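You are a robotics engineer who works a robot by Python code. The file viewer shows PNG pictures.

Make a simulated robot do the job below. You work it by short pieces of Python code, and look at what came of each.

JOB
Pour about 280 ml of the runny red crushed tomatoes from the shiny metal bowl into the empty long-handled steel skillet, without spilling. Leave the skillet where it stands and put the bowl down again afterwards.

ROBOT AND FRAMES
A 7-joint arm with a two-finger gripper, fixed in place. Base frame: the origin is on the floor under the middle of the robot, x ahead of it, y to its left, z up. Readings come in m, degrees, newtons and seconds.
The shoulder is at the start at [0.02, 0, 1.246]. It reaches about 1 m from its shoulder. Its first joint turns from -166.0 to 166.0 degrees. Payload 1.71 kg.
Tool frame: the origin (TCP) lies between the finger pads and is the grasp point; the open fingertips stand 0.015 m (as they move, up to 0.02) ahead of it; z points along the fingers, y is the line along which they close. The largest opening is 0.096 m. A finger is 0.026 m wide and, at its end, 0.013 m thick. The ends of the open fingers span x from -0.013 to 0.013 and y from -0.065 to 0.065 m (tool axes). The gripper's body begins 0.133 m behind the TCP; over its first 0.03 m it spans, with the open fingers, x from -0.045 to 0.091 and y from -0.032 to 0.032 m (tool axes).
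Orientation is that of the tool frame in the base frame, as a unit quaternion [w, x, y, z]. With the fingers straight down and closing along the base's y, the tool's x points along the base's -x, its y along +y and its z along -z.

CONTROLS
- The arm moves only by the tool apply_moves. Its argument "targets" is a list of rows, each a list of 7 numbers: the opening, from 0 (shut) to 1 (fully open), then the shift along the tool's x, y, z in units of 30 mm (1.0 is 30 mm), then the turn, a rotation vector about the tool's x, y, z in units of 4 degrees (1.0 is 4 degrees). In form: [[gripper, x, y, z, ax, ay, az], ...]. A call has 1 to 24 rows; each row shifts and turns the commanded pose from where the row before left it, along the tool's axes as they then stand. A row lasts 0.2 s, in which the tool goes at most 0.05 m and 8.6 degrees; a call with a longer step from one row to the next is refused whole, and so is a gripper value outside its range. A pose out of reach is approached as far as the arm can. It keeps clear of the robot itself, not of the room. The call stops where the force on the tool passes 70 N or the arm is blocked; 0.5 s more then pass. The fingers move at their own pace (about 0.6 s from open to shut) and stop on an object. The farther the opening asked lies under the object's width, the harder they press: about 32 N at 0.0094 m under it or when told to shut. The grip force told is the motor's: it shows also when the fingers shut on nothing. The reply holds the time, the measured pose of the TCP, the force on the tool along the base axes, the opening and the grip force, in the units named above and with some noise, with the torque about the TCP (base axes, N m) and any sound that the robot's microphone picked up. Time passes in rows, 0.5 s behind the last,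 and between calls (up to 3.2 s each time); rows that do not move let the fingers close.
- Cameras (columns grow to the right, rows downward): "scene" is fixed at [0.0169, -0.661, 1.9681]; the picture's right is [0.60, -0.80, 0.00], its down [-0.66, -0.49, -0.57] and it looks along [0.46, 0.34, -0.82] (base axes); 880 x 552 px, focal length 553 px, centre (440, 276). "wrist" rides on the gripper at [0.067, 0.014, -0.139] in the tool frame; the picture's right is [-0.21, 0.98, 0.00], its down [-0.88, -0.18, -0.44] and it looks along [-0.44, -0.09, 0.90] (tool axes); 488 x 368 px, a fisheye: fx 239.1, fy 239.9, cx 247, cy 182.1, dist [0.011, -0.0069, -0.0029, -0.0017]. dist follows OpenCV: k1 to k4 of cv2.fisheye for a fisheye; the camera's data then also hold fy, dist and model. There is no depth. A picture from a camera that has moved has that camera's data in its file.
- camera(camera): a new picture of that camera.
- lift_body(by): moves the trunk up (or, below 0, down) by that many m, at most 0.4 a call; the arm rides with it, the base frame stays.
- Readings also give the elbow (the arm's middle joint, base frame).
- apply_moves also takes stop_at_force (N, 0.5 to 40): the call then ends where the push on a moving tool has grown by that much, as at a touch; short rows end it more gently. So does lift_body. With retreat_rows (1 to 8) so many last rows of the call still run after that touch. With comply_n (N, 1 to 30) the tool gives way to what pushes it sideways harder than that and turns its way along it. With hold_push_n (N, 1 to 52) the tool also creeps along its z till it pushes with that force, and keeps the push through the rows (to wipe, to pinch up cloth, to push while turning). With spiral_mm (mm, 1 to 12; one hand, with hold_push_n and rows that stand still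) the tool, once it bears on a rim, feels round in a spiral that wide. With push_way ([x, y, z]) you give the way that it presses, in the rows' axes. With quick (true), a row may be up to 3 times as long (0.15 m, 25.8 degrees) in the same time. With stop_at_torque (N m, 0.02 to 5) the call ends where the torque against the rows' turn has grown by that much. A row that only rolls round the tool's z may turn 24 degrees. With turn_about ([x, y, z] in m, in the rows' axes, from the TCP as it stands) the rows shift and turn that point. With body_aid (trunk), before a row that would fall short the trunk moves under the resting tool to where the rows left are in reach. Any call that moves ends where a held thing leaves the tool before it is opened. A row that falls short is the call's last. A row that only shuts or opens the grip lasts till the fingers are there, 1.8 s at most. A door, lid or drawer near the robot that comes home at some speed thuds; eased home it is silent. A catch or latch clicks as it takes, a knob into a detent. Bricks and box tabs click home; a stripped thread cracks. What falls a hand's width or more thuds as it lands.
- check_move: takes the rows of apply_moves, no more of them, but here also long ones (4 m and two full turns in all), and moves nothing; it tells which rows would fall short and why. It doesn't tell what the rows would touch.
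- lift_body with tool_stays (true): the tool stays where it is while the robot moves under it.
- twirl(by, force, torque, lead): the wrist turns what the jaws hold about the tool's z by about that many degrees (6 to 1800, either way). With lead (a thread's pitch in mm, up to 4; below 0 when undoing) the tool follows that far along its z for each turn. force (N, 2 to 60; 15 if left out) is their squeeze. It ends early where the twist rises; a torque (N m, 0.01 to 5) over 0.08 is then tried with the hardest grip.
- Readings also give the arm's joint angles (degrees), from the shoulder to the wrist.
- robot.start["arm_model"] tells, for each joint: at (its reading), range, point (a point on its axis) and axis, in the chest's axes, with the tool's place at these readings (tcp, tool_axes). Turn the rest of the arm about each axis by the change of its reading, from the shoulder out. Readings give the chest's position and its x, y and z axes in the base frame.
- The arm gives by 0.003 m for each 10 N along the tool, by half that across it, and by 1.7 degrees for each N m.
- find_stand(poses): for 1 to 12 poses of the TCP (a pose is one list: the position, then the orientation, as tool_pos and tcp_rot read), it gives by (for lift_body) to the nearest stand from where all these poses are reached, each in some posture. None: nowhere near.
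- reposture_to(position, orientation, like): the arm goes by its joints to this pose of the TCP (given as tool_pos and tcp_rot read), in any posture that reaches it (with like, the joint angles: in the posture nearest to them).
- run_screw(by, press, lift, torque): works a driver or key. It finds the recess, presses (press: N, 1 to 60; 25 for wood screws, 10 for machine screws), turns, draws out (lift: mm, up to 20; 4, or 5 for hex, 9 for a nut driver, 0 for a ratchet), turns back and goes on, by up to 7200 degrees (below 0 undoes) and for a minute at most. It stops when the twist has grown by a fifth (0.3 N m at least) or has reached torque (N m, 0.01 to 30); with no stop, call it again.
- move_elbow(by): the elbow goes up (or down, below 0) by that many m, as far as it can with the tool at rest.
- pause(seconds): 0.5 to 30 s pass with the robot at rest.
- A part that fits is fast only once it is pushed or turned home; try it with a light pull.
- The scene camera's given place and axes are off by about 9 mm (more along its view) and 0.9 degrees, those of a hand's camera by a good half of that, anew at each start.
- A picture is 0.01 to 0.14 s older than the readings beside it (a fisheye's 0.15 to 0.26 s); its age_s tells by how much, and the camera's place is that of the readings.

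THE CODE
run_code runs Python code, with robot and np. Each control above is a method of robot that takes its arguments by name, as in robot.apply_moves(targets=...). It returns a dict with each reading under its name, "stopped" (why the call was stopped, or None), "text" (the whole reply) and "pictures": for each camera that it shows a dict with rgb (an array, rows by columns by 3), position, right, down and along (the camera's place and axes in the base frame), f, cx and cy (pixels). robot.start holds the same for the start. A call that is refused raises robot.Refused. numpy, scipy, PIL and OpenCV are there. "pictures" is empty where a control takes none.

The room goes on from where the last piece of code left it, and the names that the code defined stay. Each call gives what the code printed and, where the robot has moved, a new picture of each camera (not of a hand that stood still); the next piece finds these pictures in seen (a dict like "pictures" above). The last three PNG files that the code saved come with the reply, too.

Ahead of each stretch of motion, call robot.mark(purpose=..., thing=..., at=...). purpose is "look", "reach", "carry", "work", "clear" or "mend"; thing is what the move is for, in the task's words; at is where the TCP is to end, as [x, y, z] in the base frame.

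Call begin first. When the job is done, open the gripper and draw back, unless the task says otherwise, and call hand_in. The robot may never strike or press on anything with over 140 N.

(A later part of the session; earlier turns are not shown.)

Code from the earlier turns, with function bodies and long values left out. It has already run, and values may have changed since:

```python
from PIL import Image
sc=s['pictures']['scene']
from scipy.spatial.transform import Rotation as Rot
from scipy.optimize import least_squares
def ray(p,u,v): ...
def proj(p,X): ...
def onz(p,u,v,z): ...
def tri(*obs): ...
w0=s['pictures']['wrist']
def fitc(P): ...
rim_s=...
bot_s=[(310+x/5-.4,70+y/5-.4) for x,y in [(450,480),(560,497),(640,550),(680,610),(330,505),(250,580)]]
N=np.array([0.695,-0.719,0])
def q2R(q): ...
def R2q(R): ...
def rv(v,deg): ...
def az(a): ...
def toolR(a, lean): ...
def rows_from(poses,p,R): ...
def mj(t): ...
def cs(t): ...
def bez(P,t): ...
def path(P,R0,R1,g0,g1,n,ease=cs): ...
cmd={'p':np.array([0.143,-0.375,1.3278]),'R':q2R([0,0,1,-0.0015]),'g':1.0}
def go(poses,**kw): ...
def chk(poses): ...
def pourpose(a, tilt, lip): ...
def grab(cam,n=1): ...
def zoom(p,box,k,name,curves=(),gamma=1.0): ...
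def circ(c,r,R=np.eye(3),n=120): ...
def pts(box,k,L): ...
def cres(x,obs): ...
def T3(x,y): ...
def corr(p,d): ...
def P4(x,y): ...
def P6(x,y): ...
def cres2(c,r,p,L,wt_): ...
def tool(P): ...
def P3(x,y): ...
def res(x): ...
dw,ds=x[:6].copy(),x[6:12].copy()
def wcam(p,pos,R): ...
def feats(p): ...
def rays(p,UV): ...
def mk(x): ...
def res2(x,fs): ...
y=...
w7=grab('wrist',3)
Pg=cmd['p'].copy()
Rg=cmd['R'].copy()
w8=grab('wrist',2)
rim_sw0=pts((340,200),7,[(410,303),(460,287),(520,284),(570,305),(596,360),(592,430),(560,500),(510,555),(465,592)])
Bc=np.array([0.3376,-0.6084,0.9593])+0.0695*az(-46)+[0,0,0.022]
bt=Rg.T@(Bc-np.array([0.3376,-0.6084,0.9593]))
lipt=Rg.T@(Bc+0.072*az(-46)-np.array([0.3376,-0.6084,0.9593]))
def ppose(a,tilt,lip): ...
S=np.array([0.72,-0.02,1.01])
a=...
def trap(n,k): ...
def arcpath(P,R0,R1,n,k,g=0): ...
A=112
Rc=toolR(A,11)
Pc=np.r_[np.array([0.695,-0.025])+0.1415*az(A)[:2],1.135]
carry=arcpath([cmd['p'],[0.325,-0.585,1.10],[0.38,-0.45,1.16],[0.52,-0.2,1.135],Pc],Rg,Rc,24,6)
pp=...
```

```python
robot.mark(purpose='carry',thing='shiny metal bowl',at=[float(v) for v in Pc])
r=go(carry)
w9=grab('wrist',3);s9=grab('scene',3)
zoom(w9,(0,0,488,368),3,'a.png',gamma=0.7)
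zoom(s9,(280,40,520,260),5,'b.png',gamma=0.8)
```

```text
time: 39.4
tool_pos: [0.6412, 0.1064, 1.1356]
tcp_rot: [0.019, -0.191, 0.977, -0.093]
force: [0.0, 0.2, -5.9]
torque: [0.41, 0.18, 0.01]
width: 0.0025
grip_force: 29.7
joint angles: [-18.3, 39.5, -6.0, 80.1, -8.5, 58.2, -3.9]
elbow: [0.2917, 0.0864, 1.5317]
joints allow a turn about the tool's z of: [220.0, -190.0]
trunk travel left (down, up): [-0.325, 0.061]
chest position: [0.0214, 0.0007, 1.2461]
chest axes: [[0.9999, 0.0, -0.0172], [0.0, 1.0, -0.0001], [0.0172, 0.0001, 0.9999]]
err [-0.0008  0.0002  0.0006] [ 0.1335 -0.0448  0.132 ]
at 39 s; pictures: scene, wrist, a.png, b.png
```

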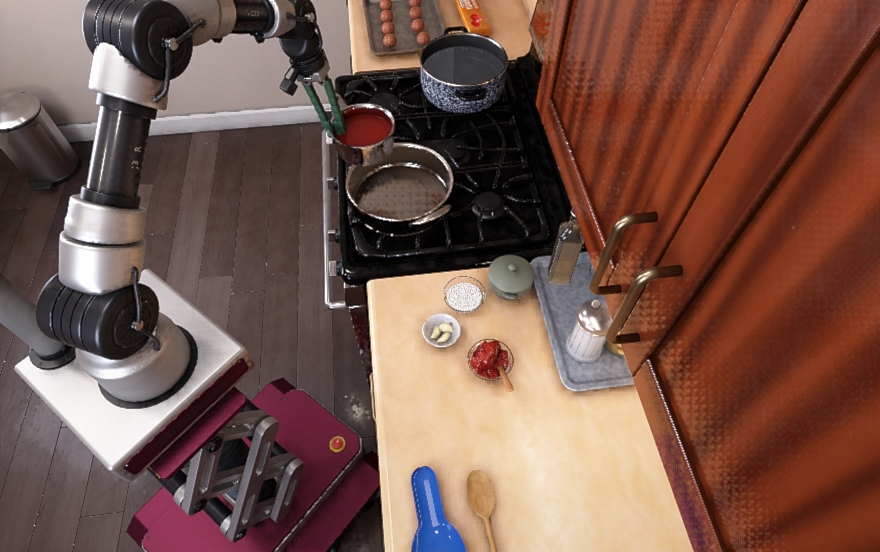

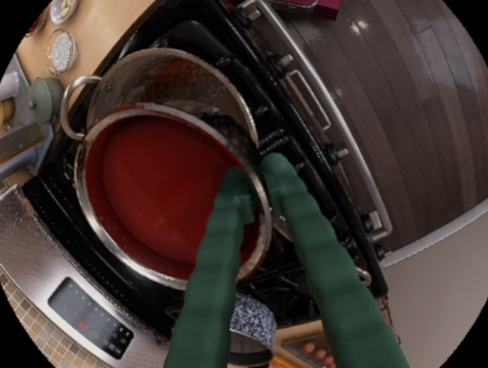

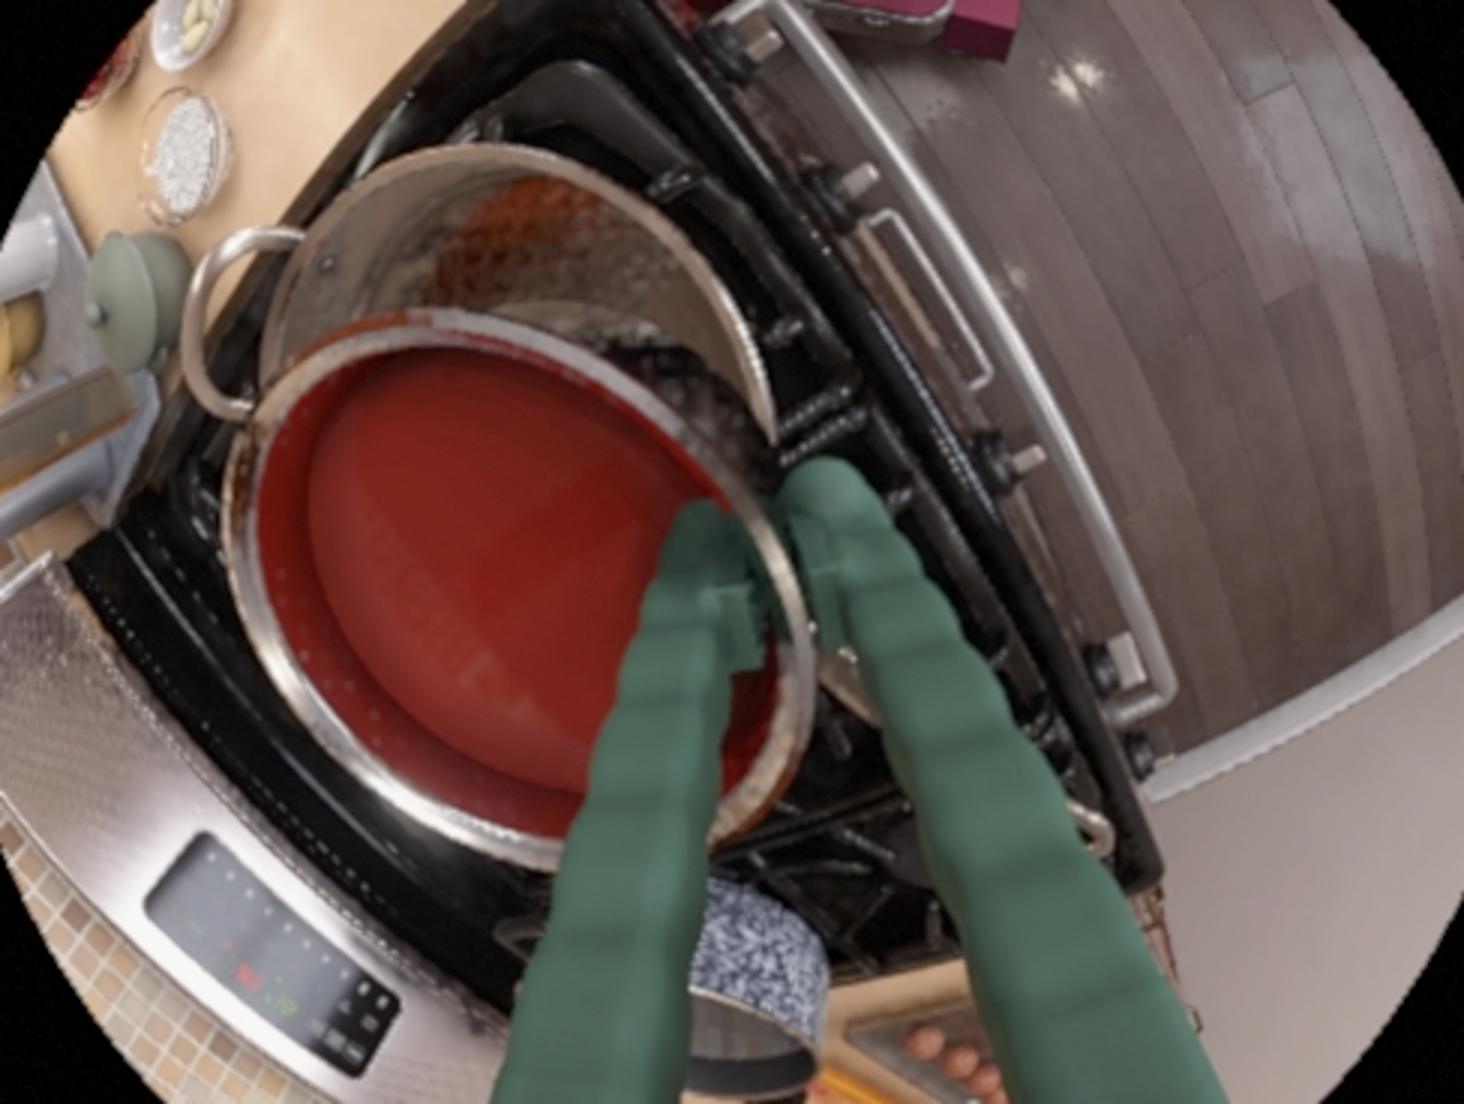

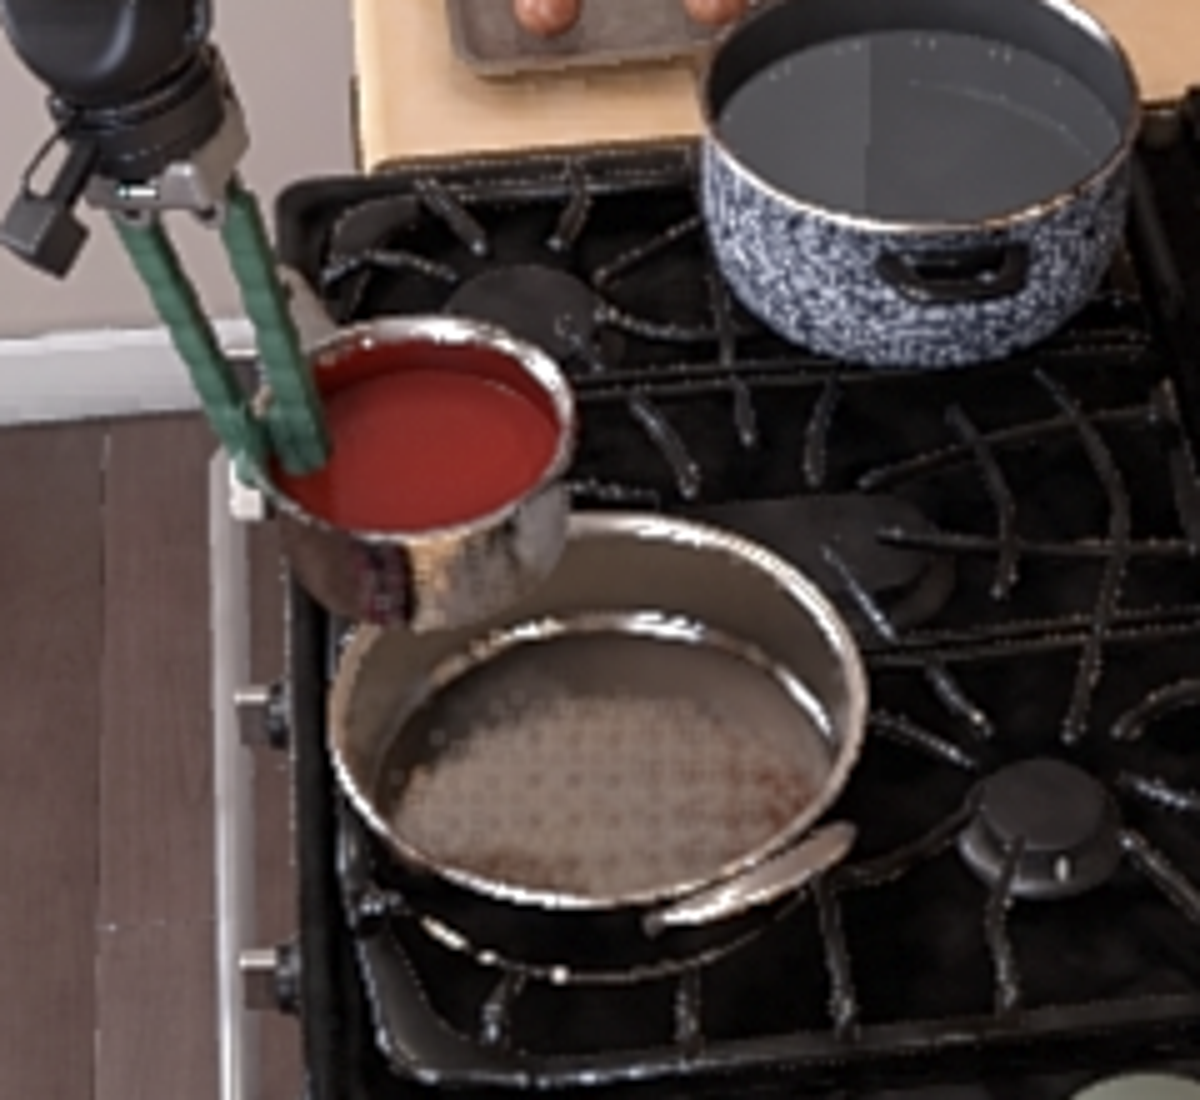

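```python
def weigh(t):
    r=robot.pause(seconds=t);print(r['time'],r['mean force'],r['torque'],r['width'],r['grip_force']);return r
F0=[weigh(4)['mean force'] for i in range(2)]
sk_w9=pts((0,0),3,[(262,370),(272,300),(320,222),(380,168),(450,143),(520,142),(600,167),(680,222),(740,300),(770,380),(778,440)])
bw_w9=pts((0,0),3,[(420,308),(330,330),(260,395),(226,480),(224,560),(255,660),(320,745),(410,822),(520,866),(740,840),(795,760),(814,670),(800,580),(750,490),(680,410),(600,352),(510,318)])
bw_s9=pts((280,40),5,[(440,316),(350,327),(530,345),(572,395),(572,455),(530,503),(460,535),(380,545),(310,530),(270,495)])
lq_w9=pts((0,0),3,[(335,410),(312,480),(314,560),(345,640),(400,708),(480,765),(570,793)])
lq_s9=pts((280,40),5,[(350,382),(420,368),(490,378),(540,410),(553,440)])
def res3(v):
    Sx=corr(s9,v[:6]);Wx=corr(w9,v[6:12])
    o=list((v[:3]-ds[:3]*.5)/0.006)+list((v[3:6]-ds[3:]*.5)/0.01)+list((v[6:9]-[-0.007,0,0.002])/0.004)+list((v[9:12]-y[3:6])/0.006)
    o+=cres2(v[12:15],v[15],Sx,rim_s,1.5)+cres2(v[12:15],v[15],Wx,sk_w9,.7)
    o+=cres2(v[16:19],v[19],Sx,bw_s9,1.5)+cres2(v[16:19],v[19],Wx,bw_w9,.5)+[(v[19]-0.0732)/0.001]
    return np.array(o)
f=least_squares(res3,np.r_[np.zeros(12),0.7,-0.02,1.02,0.128,0.667,0.042,1.157,0.073],x_scale=0.001,loss='soft_l1')
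v=f.x;print(v[:12]);print('skillet',v[12:16],'bowl',v[16:20],np.std(f.fun));print(f.fun.round(1))
S9=corr(s9,v[:6]);W9=corr(w9,v[6:12]);ds9=v[:6].copy();dw9=v[6:12].copy()
print('expected bowl',cmd['p']+cmd['R']@bt)
g=least_squares(lambda u:np.array(cres2(np.r_[v[12:14],u[0]],u[1],S9,bot_s,1)),[0.95,0.12],x_scale=0.001);print('bottom',g.x)
g=least_squares(lambda u:np.array(cres2(np.r_[v[16:18],u[0]],u[1],W9,lq_w9,1)+cres2(np.r_[v[16:18],u[0]],u[1],S9,lq_s9,1)),[1.13,0.065],x_scale=0.001);print('liq',g.x)
zz=np.arange(-0.08,-0.019,0.005);print(zz)
for u_,v_ in pts((280,40),5,[(300,585),(340,617),(400,630),(470,620),(530,590),(562,550),(570,500),(280,540)]):
    print(np.array([np.linalg.norm(onz(S9,u_,v_,v[18]+z)[:2]-v[16:18]) for z in zz]).round(3))
zoom(S9,(300,80,480,240),6,'a.png',gamma=0.7,curves=[(circ(v[12:15],v[15]),(0,255,255)),(circ(v[16:19],v[19]),(0,255,0)),(circ(v[16:19]-[0,0,0.065],0.056),(255,255,0))])
```

```text
43.4 [-0.07, -0.03, -6.66] [0.4, 0.19, 0.02] 0.0025 29.5
47.4 [-0.03, 0.02, -6.66] [0.37, 0.18, -0.02] 0.0025 28.9
[-0.0018 -0.0013 -0.004  -0.0092 -0.006  -0.0104 -0.0075 -0.0002  0.0025  0.0103  0.0118  0.0005]
skillet [ 0.69   -0.0226  1.0219  0.1267] bowl [0.6654 0.0523 1.1638 0.0732] 0.5124950600902415
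[-0.2 -0.2 -0.1 -0.5 -0.4  0.  -0.1 -0.   0.1  0.5  0.6  0.2  0.7  0.  -1.1  0.3  0.3 -0.7  0.2  0.2 -0.  -0.5 -0.1  0.1  0.3  0.6 -0.8 -0.2 -0.1
  0.   0.   0.5  0.5 -0.  -0.6  0.5  0.3 -0.1 -0.5  0.2 -0.1 -0.1  0.6  0.9 -1.3 -0.3 -0.5 -0.9 -0.3  0.5  1.1  0.4  0.7  0.1 -0.1 -1.5 -0.6  0.4
  0.3  0.6  0.6 -0.   0. ]
expected bowl [0.668  0.0418 1.157 ]
bottom [0.9592 0.1115]
liq [1.1425 0.0624]
[-0.08  -0.075 -0.07  -0.065 -0.06  -0.055 -0.05  -0.045 -0.04  -0.035 -0.03  -0.025 -0.02 ]
[0.06  0.06  0.061 0.062 0.064 0.066 0.068 0.071 0.074 0.077 0.081 0.084 0.088]
[0.051 0.054 0.057 0.061 0.064 0.068 0.072 0.077 0.081 0.085 0.09  0.095 0.099]
[0.044 0.049 0.053 0.058 0.063 0.068 0.073 0.078 0.083 0.089 0.094 0.099 0.104]
[0.042 0.047 0.052 0.057 0.062 0.067 0.072 0.077 0.082 0.087 0.092 0.097 0.103]
[0.05  0.052 0.055 0.059 0.062 0.066 0.07  0.074 0.079 0.083 0.088 0.092 0.097]
[0.061 0.061 0.061 0.062 0.064 0.065 0.068 0.07  0.073 0.076 0.08  0.083 0.087]
[0.075 0.073 0.071 0.069 0.068 0.067 0.066 0.066 0.067 0.068 0.069 0.071 0.073]
[0.072 0.07  0.068 0.067 0.066 0.065 0.065 0.065 0.066 0.067 0.069 0.071 0.074]
at 47 s; pictures: scene, wrist, a.png
```

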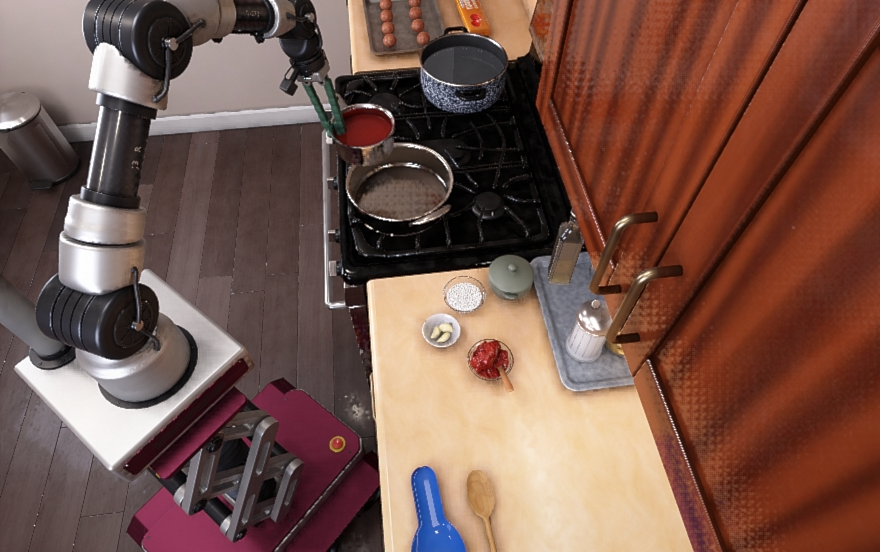

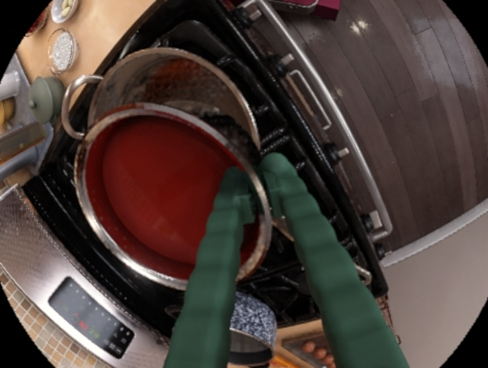

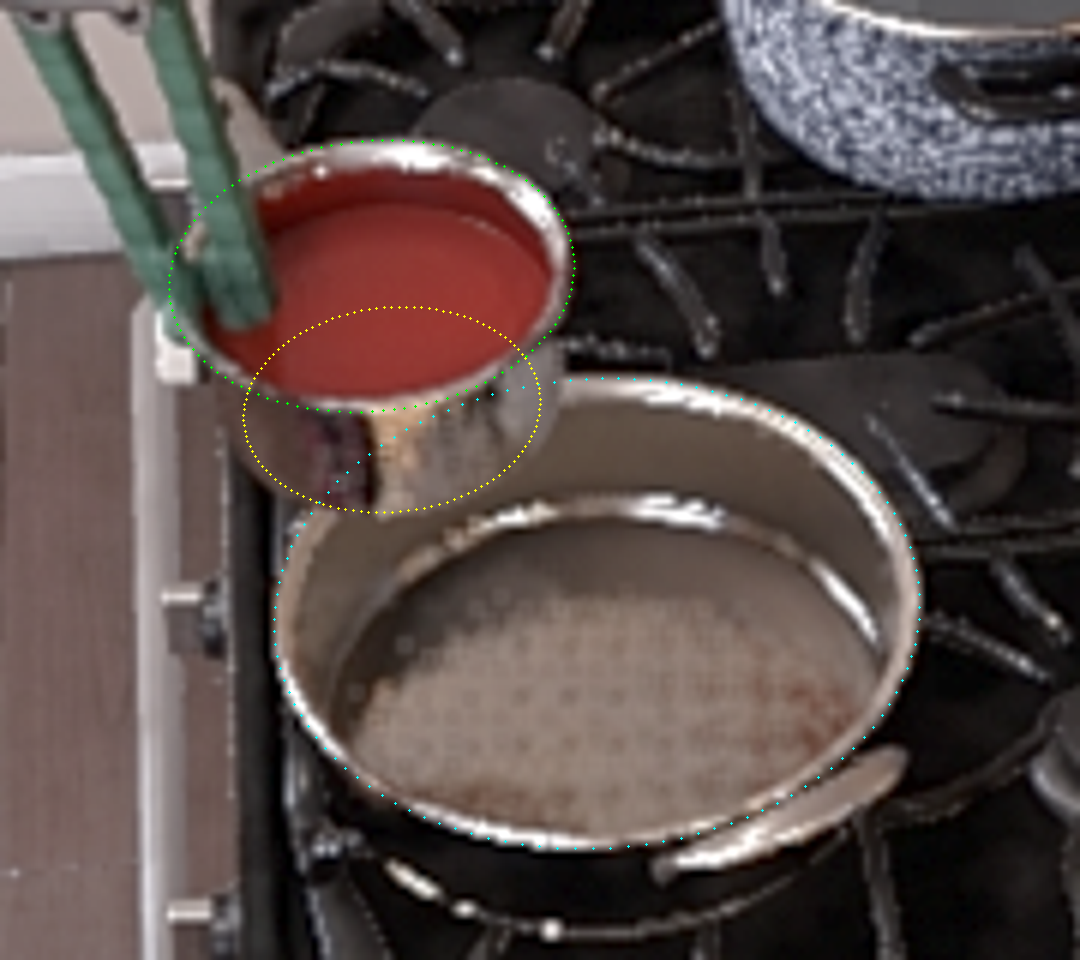

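```python
lip0=cmd['p']+cmd['R']@lipt;print(lip0)
def lipz(t): return np.interp(t,[0,4,8,12,16,22,30,40],[1.157,1.137,1.116,1.098,1.085,1.075,1.067,1.065])
def pp_(t):
    l=lip0+0.008*az(A)*min(t/15,1);l[2]=lipz(t)
    p,R=ppose(A,t,l);return (0,p,R)
T=[0.4,1.4,3,5,7,9,11,12.8,14.3,15.5,16.5,17.3,18.1,18.9,19.6,20.3,21,21.7,22.4,23,23.5,24]
robot.mark(purpose='work',thing='crushed tomatoes into the skillet',at=[float(v) for v in pp_(31)[1]])
chk([pp_(t) for t in [8,16,24,32,40]])
r=go([pp_(t) for t in T]);tilt=24
def look():
    w=grab('wrist',1);s_=grab('scene',1)
    zoom(w,(0,0,400,330),3,'a.png',gamma=0.7);zoom(s_,(300,80,480,250),6,'b.png',gamma=0.7);return w,s_
wa,sa=look()
for i in range(2): weigh(1.5)
```

```text
[ 0.695 -0.025  1.157]
every row is in reach
time: 52.3
tool_pos: [0.6382, 0.1103, 1.11]
tcp_rot: [-0.021, -0.19, 0.975, 0.111]
force: [-0.7, 0.3, -7.5]
torque: [0.33, 0.14, -0.03]
width: 0.0025
grip_force: 28.7
joint angles: [-1.3, 44.3, 7.0, 75.8, 8.4, 62.8, -19.7]
elbow: [0.3275, 0.0119, 1.5079]
joints allow a turn about the tool's z of: [220.0, -190.0]
trunk travel left (down, up): [-0.325, 0.061]
chest position: [0.0211, 0.0006, 1.2461]
chest axes: [[0.9999, 0.0, -0.017], [0.0, 1.0, 0.0], [0.017, 0.0, 0.9999]]
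err [-0.002  -0.0003 -0.0005] [ 0.0043 -0.0743  0.0462]
53.8 [-0.04, 0.23, -6.74] [0.37, 0.14, 0.0] 0.0025 28.5
55.3 [0.06, 0.02, -6.59] [0.35, 0.19, -0.01] 0.0025 28.8
at 55 s; pictures: scene, wrist, a.png, b.png
```

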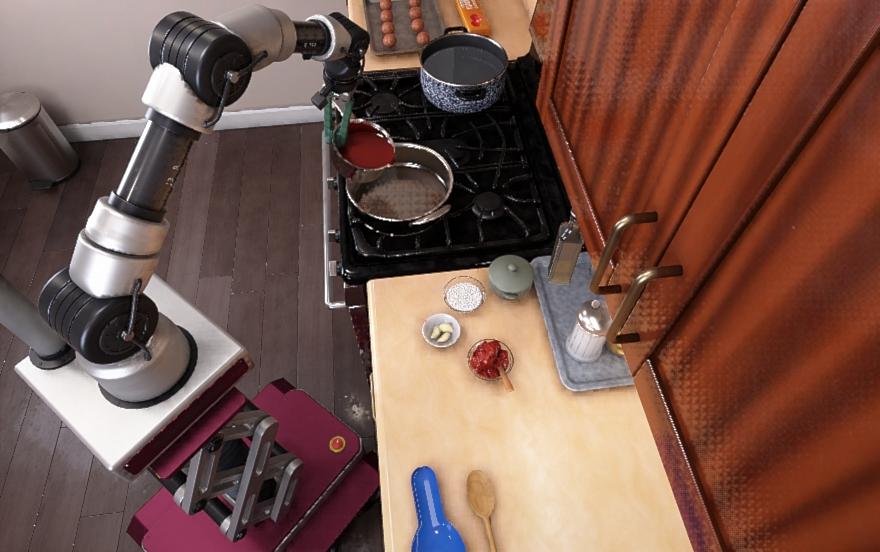

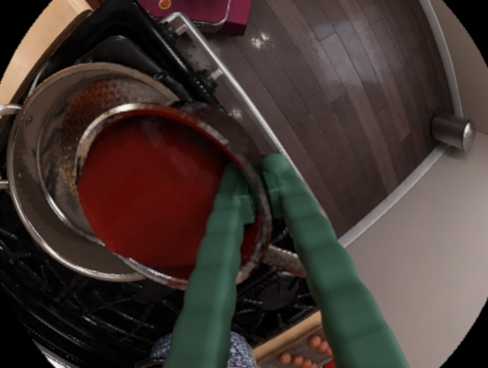

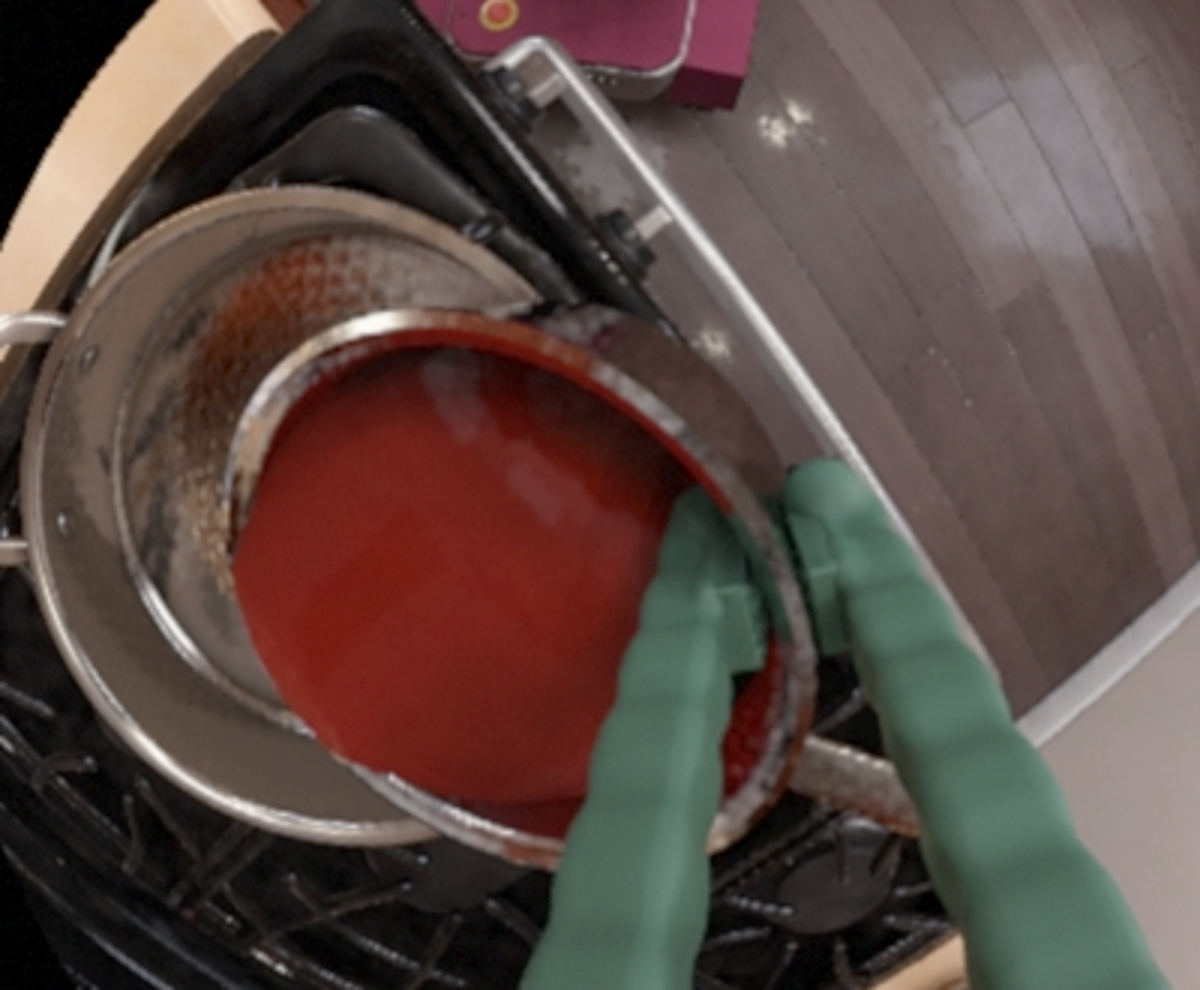

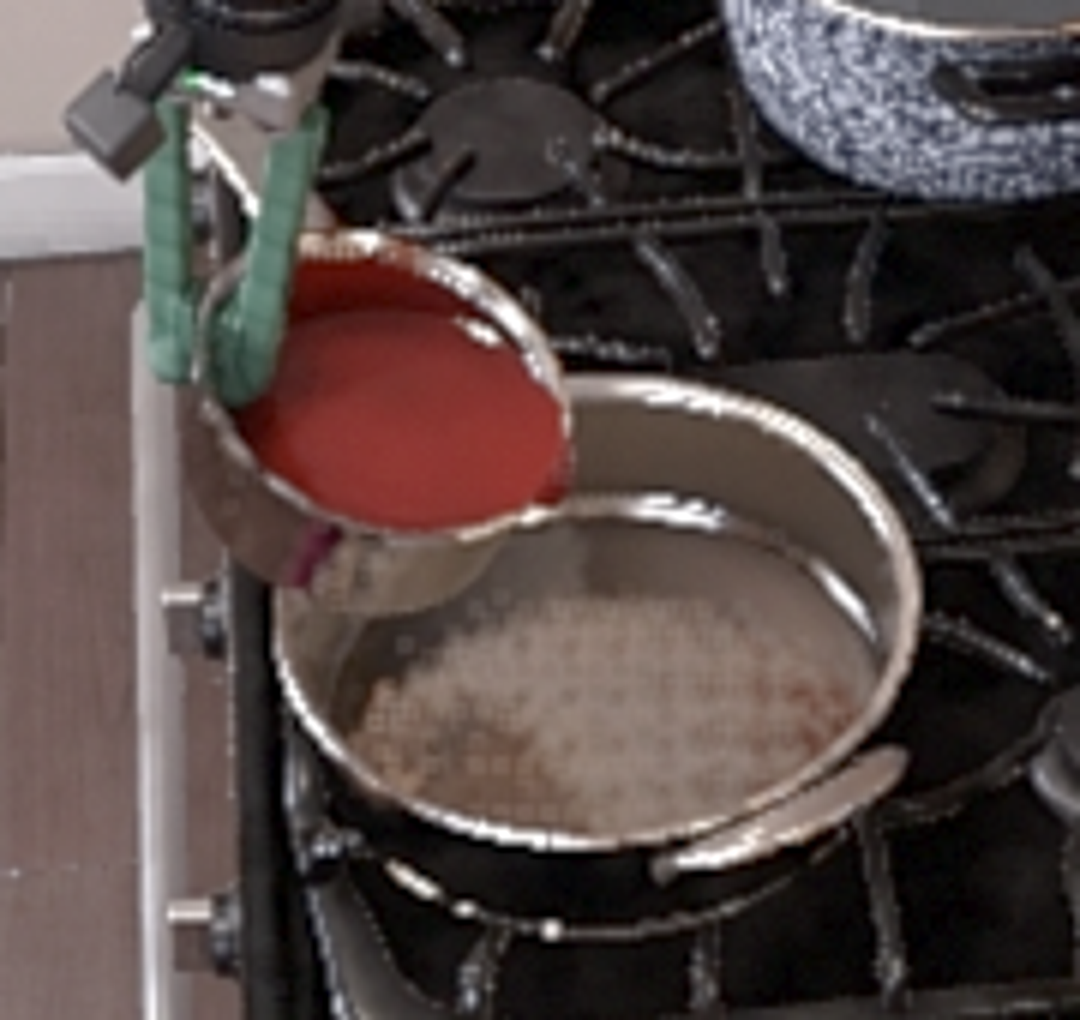

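```python
r=go([pp_(t) for t in np.linspace(24,31,13)[1:]]);tilt=31
wa,sa=look()
for i in range(3): weigh(1.2)
```

```text
time: 57.8
tool_pos: [0.6412, 0.108, 1.1197]
tcp_rot: [-0.032, -0.189, 0.967, 0.167]
force: [-0.9, 1.4, -5.9]
torque: [0.34, 0.1, 0.05]
width: 0.0025
grip_force: 28.9
joint angles: [3.0, 46.0, 9.9, 72.4, 12.4, 67.7, -23.2]
elbow: [0.3365, -0.0098, 1.4967]
joints allow a turn about the tool's z of: [220.0, -180.0]
trunk travel left (down, up): [-0.325, 0.061]
chest position: [0.0214, 0.0007, 1.2461]
chest axes: [[0.9999, 0.0, -0.0172], [0.0, 1.0, -0.0001], [0.0172, 0.0001, 0.9999]]
err [-0.0011  0.0026 -0.0011] [-0.3601 -0.2224  0.1056]
59.9 [-0.27, -0.23, -5.68] [0.3, 0.14, 0.0] 0.0025 29.2
61.0 [0.09, -0.24, -5.61] [0.27, 0.13, -0.04] 0.0025 29.0
62.2 [-0.13, 0.11, -5.43] [0.28, 0.07, -0.01] 0.0025 29.2
at 62 s; pictures: scene, wrist, a.png, b.png
```

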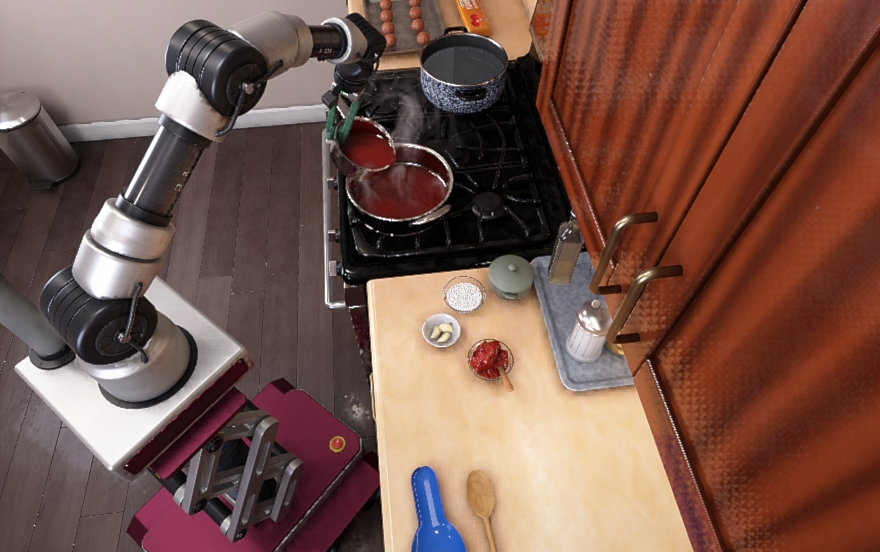

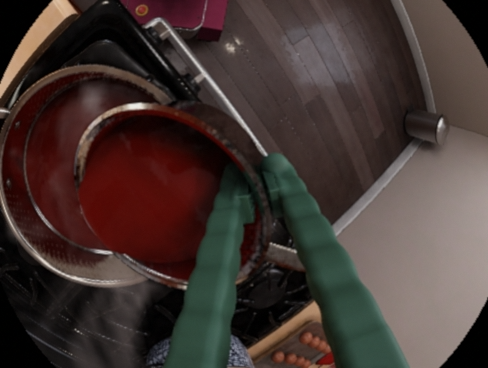

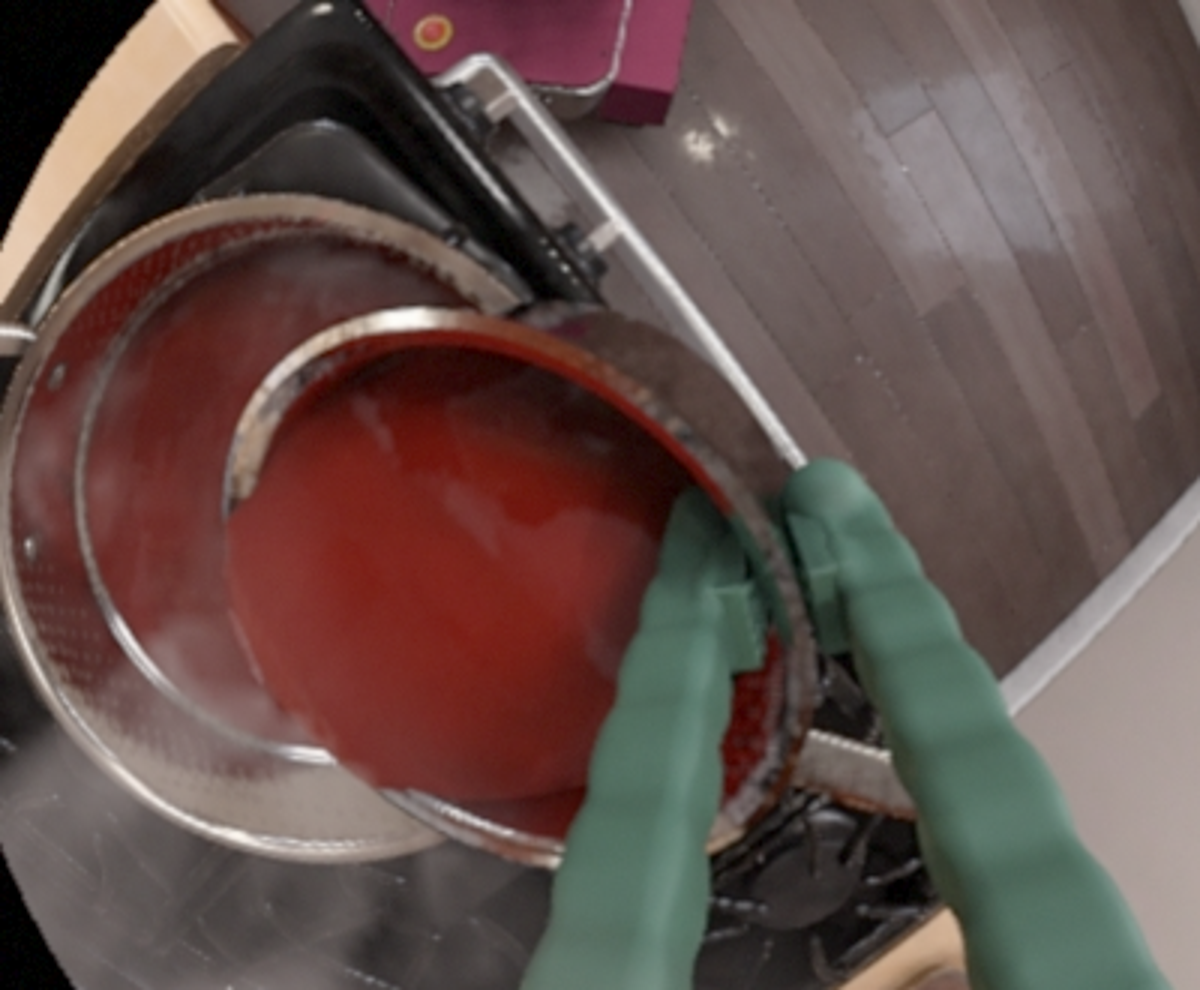

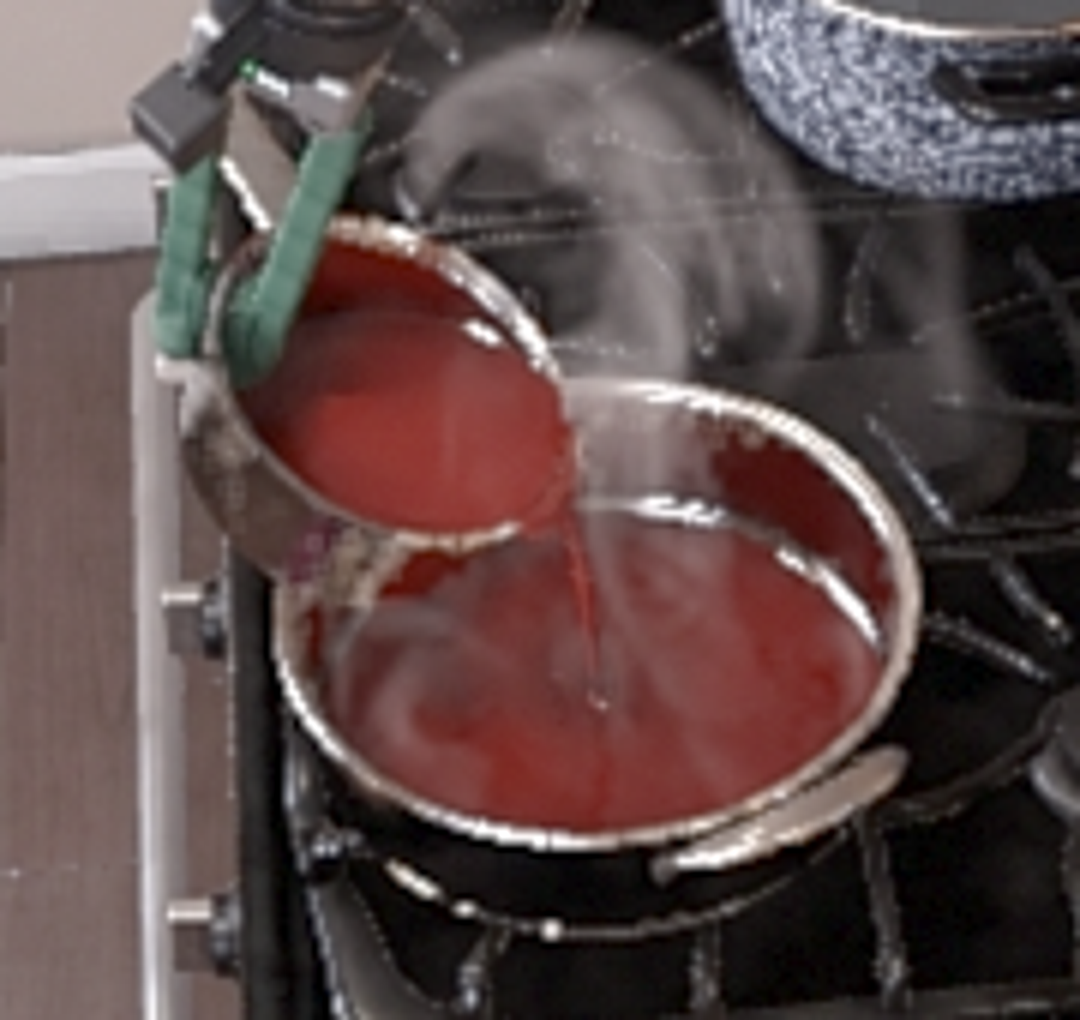

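```python
r=go([pp_(t) for t in np.linspace(31,37.5,12)[1:]]);tilt=37.5
wa,sa=look()
for i in range(3): weigh(1.5)
```

```text
time: 65.5
tool_pos: [0.644, 0.0998, 1.1352]
tcp_rot: [-0.044, -0.186, 0.956, 0.222]
force: [-1.1, 0.1, -4.2]
torque: [0.22, 0.08, 0.0]
width: 0.0025
grip_force: 29.2
joint angles: [7.0, 48.0, 12.4, 68.3, 15.9, 73.5, -25.9]
elbow: [0.3412, -0.0307, 1.4864]
joints allow a turn about the tool's z of: [220.0, -180.0]
trunk travel left (down, up): [-0.325, 0.061]
chest position: [0.0212, 0.0007, 1.2461]
chest axes: [[0.9999, 0.0, -0.017], [0.0, 1.0, -0.0001], [0.017, 0.0001, 0.9999]]
err [-0.0009  0.0009  0.001 ] [-0.3447 -0.0439  0.0407]
67.5 [0.18, 0.05, -4.33] [0.21, 0.11, 0.0] 0.0025 28.9
69.0 [-0.22, -0.2, -4.31] [0.22, 0.06, -0.01] 0.0025 28.8
70.5 [0.01, 0.05, -4.39] [0.21, 0.11, 0.01] 0.0025 29.1
at 71 s; pictures: scene, wrist, a.png, b.png
```

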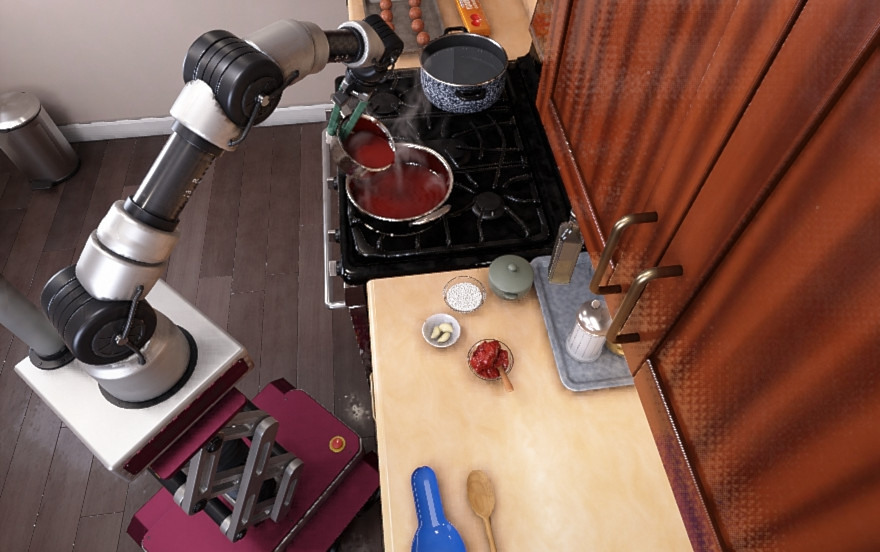

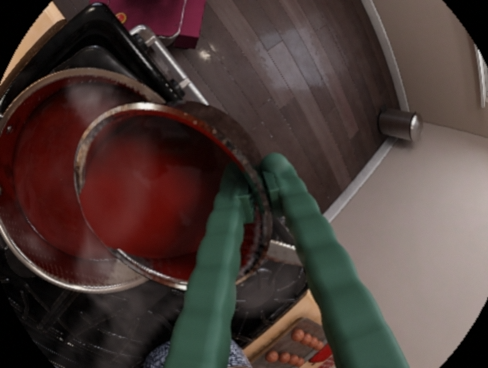

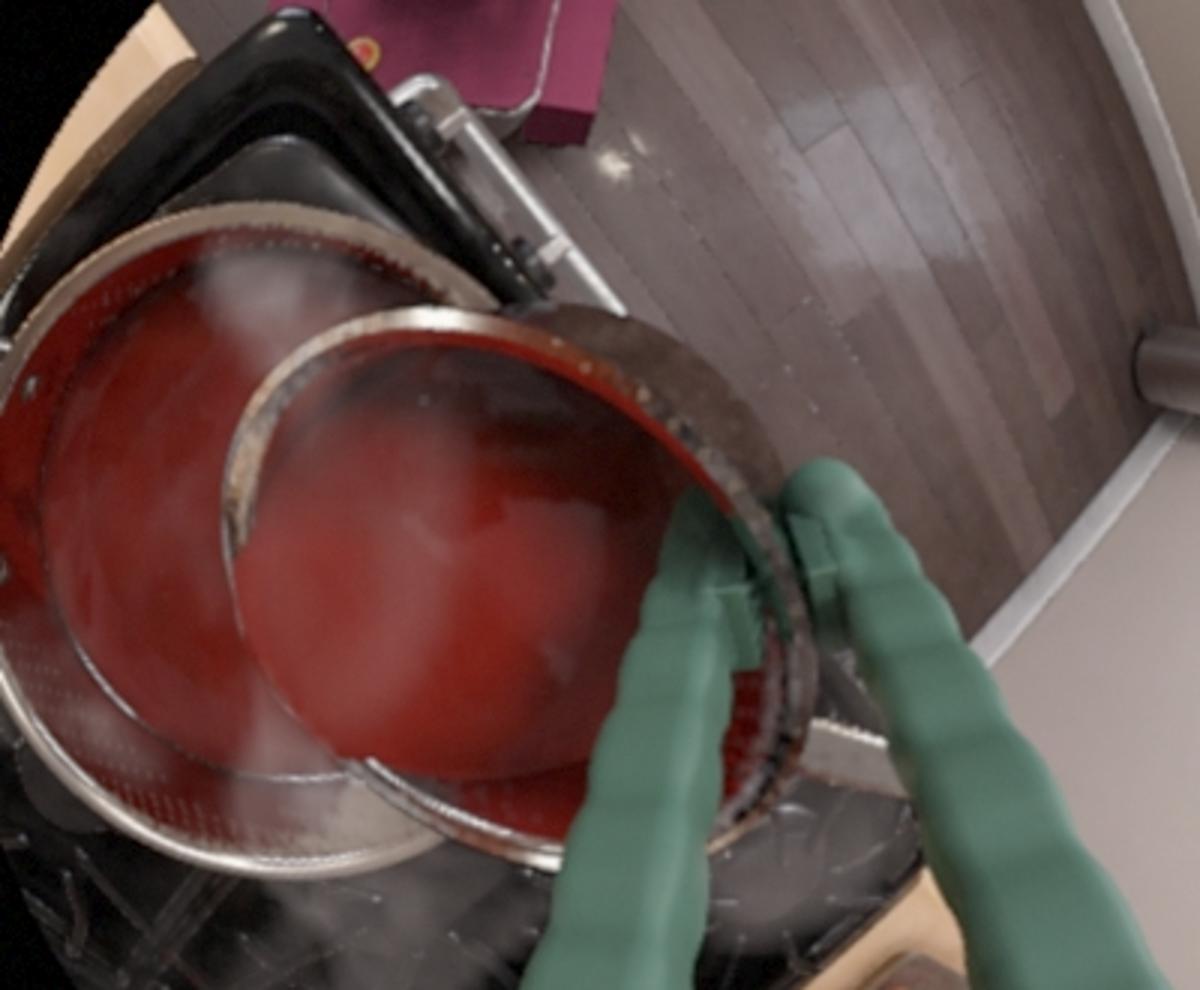

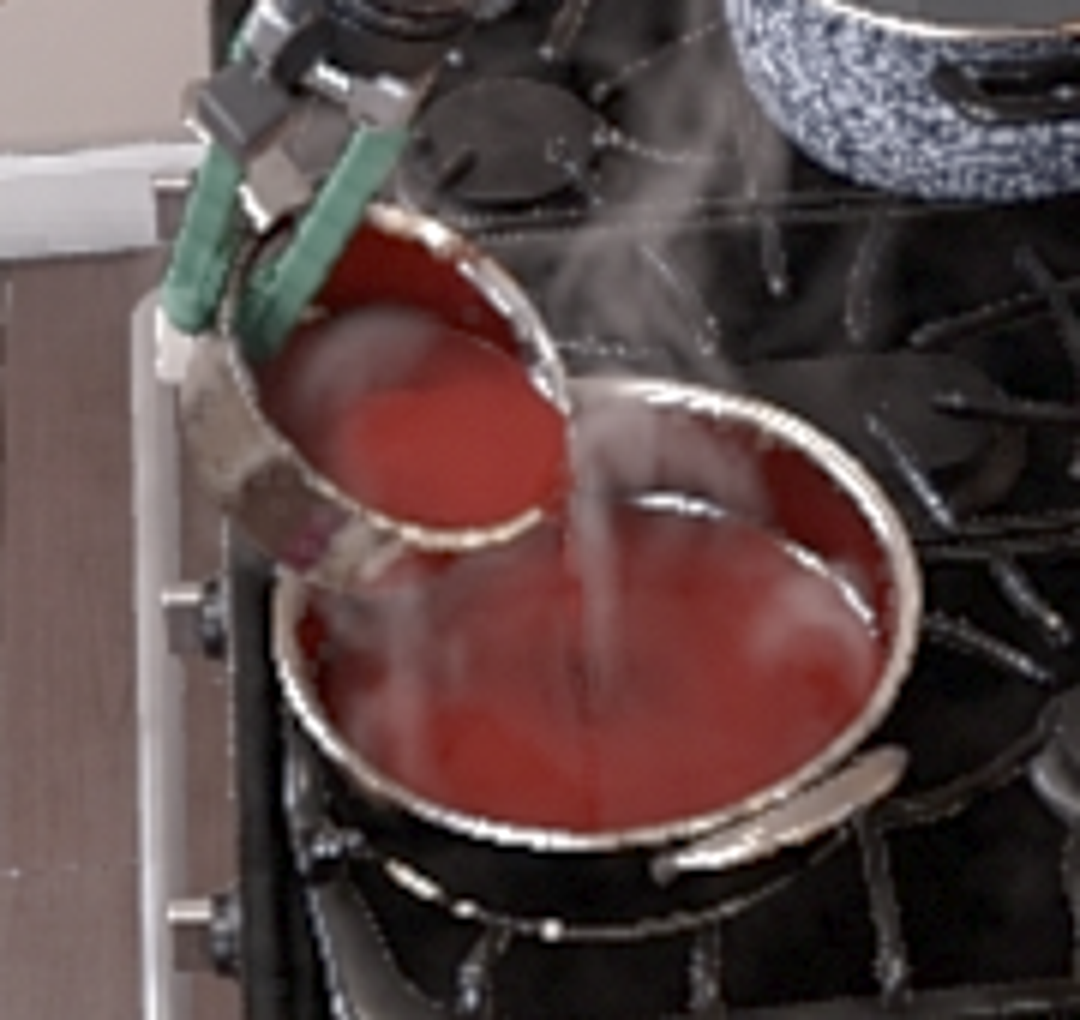

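```python
r=go([pp_(t) for t in np.linspace(37.5,40.4,6)[1:]]);tilt=40.4
weigh(1.5)
for i in range(2): weigh(2.5)
wa,sa=look()
```

```text
time: 75.2
tool_pos: [0.6451, 0.0963, 1.1398]
tcp_rot: [-0.05, -0.186, 0.949, 0.249]
force: [0.1, -0.9, -4.0]
torque: [0.2, 0.12, -0.01]
width: 0.0025
grip_force: 29.0
joint angles: [8.7, 49.2, 13.6, 66.1, 17.5, 76.4, -26.8]
elbow: [0.3446, -0.0406, 1.4778]
joints allow a turn about the tool's z of: [210.0, -180.0]
trunk travel left (down, up): [-0.325, 0.061]
chest position: [0.0215, 0.0007, 1.2461]
chest axes: [[0.9998, 0.0, -0.0174], [0.0, 1.0, -0.0001], [0.0174, 0.0001, 0.9998]]
err [-0.0012  0.0008 -0.0002] [-0.0217  0.1317  0.2125]
76.8 [-0.1, -0.16, -4.22] [0.17, 0.09, -0.01] 0.0025 28.6
79.3 [0.12, -0.11, -4.05] [0.14, 0.09, -0.01] 0.0025 28.7
81.9 [0.08, 0.01, -3.92] [0.22, 0.06, -0.01] 0.0025 29.1
at 82 s; pictures: scene, wrist, a.png, b.png
```

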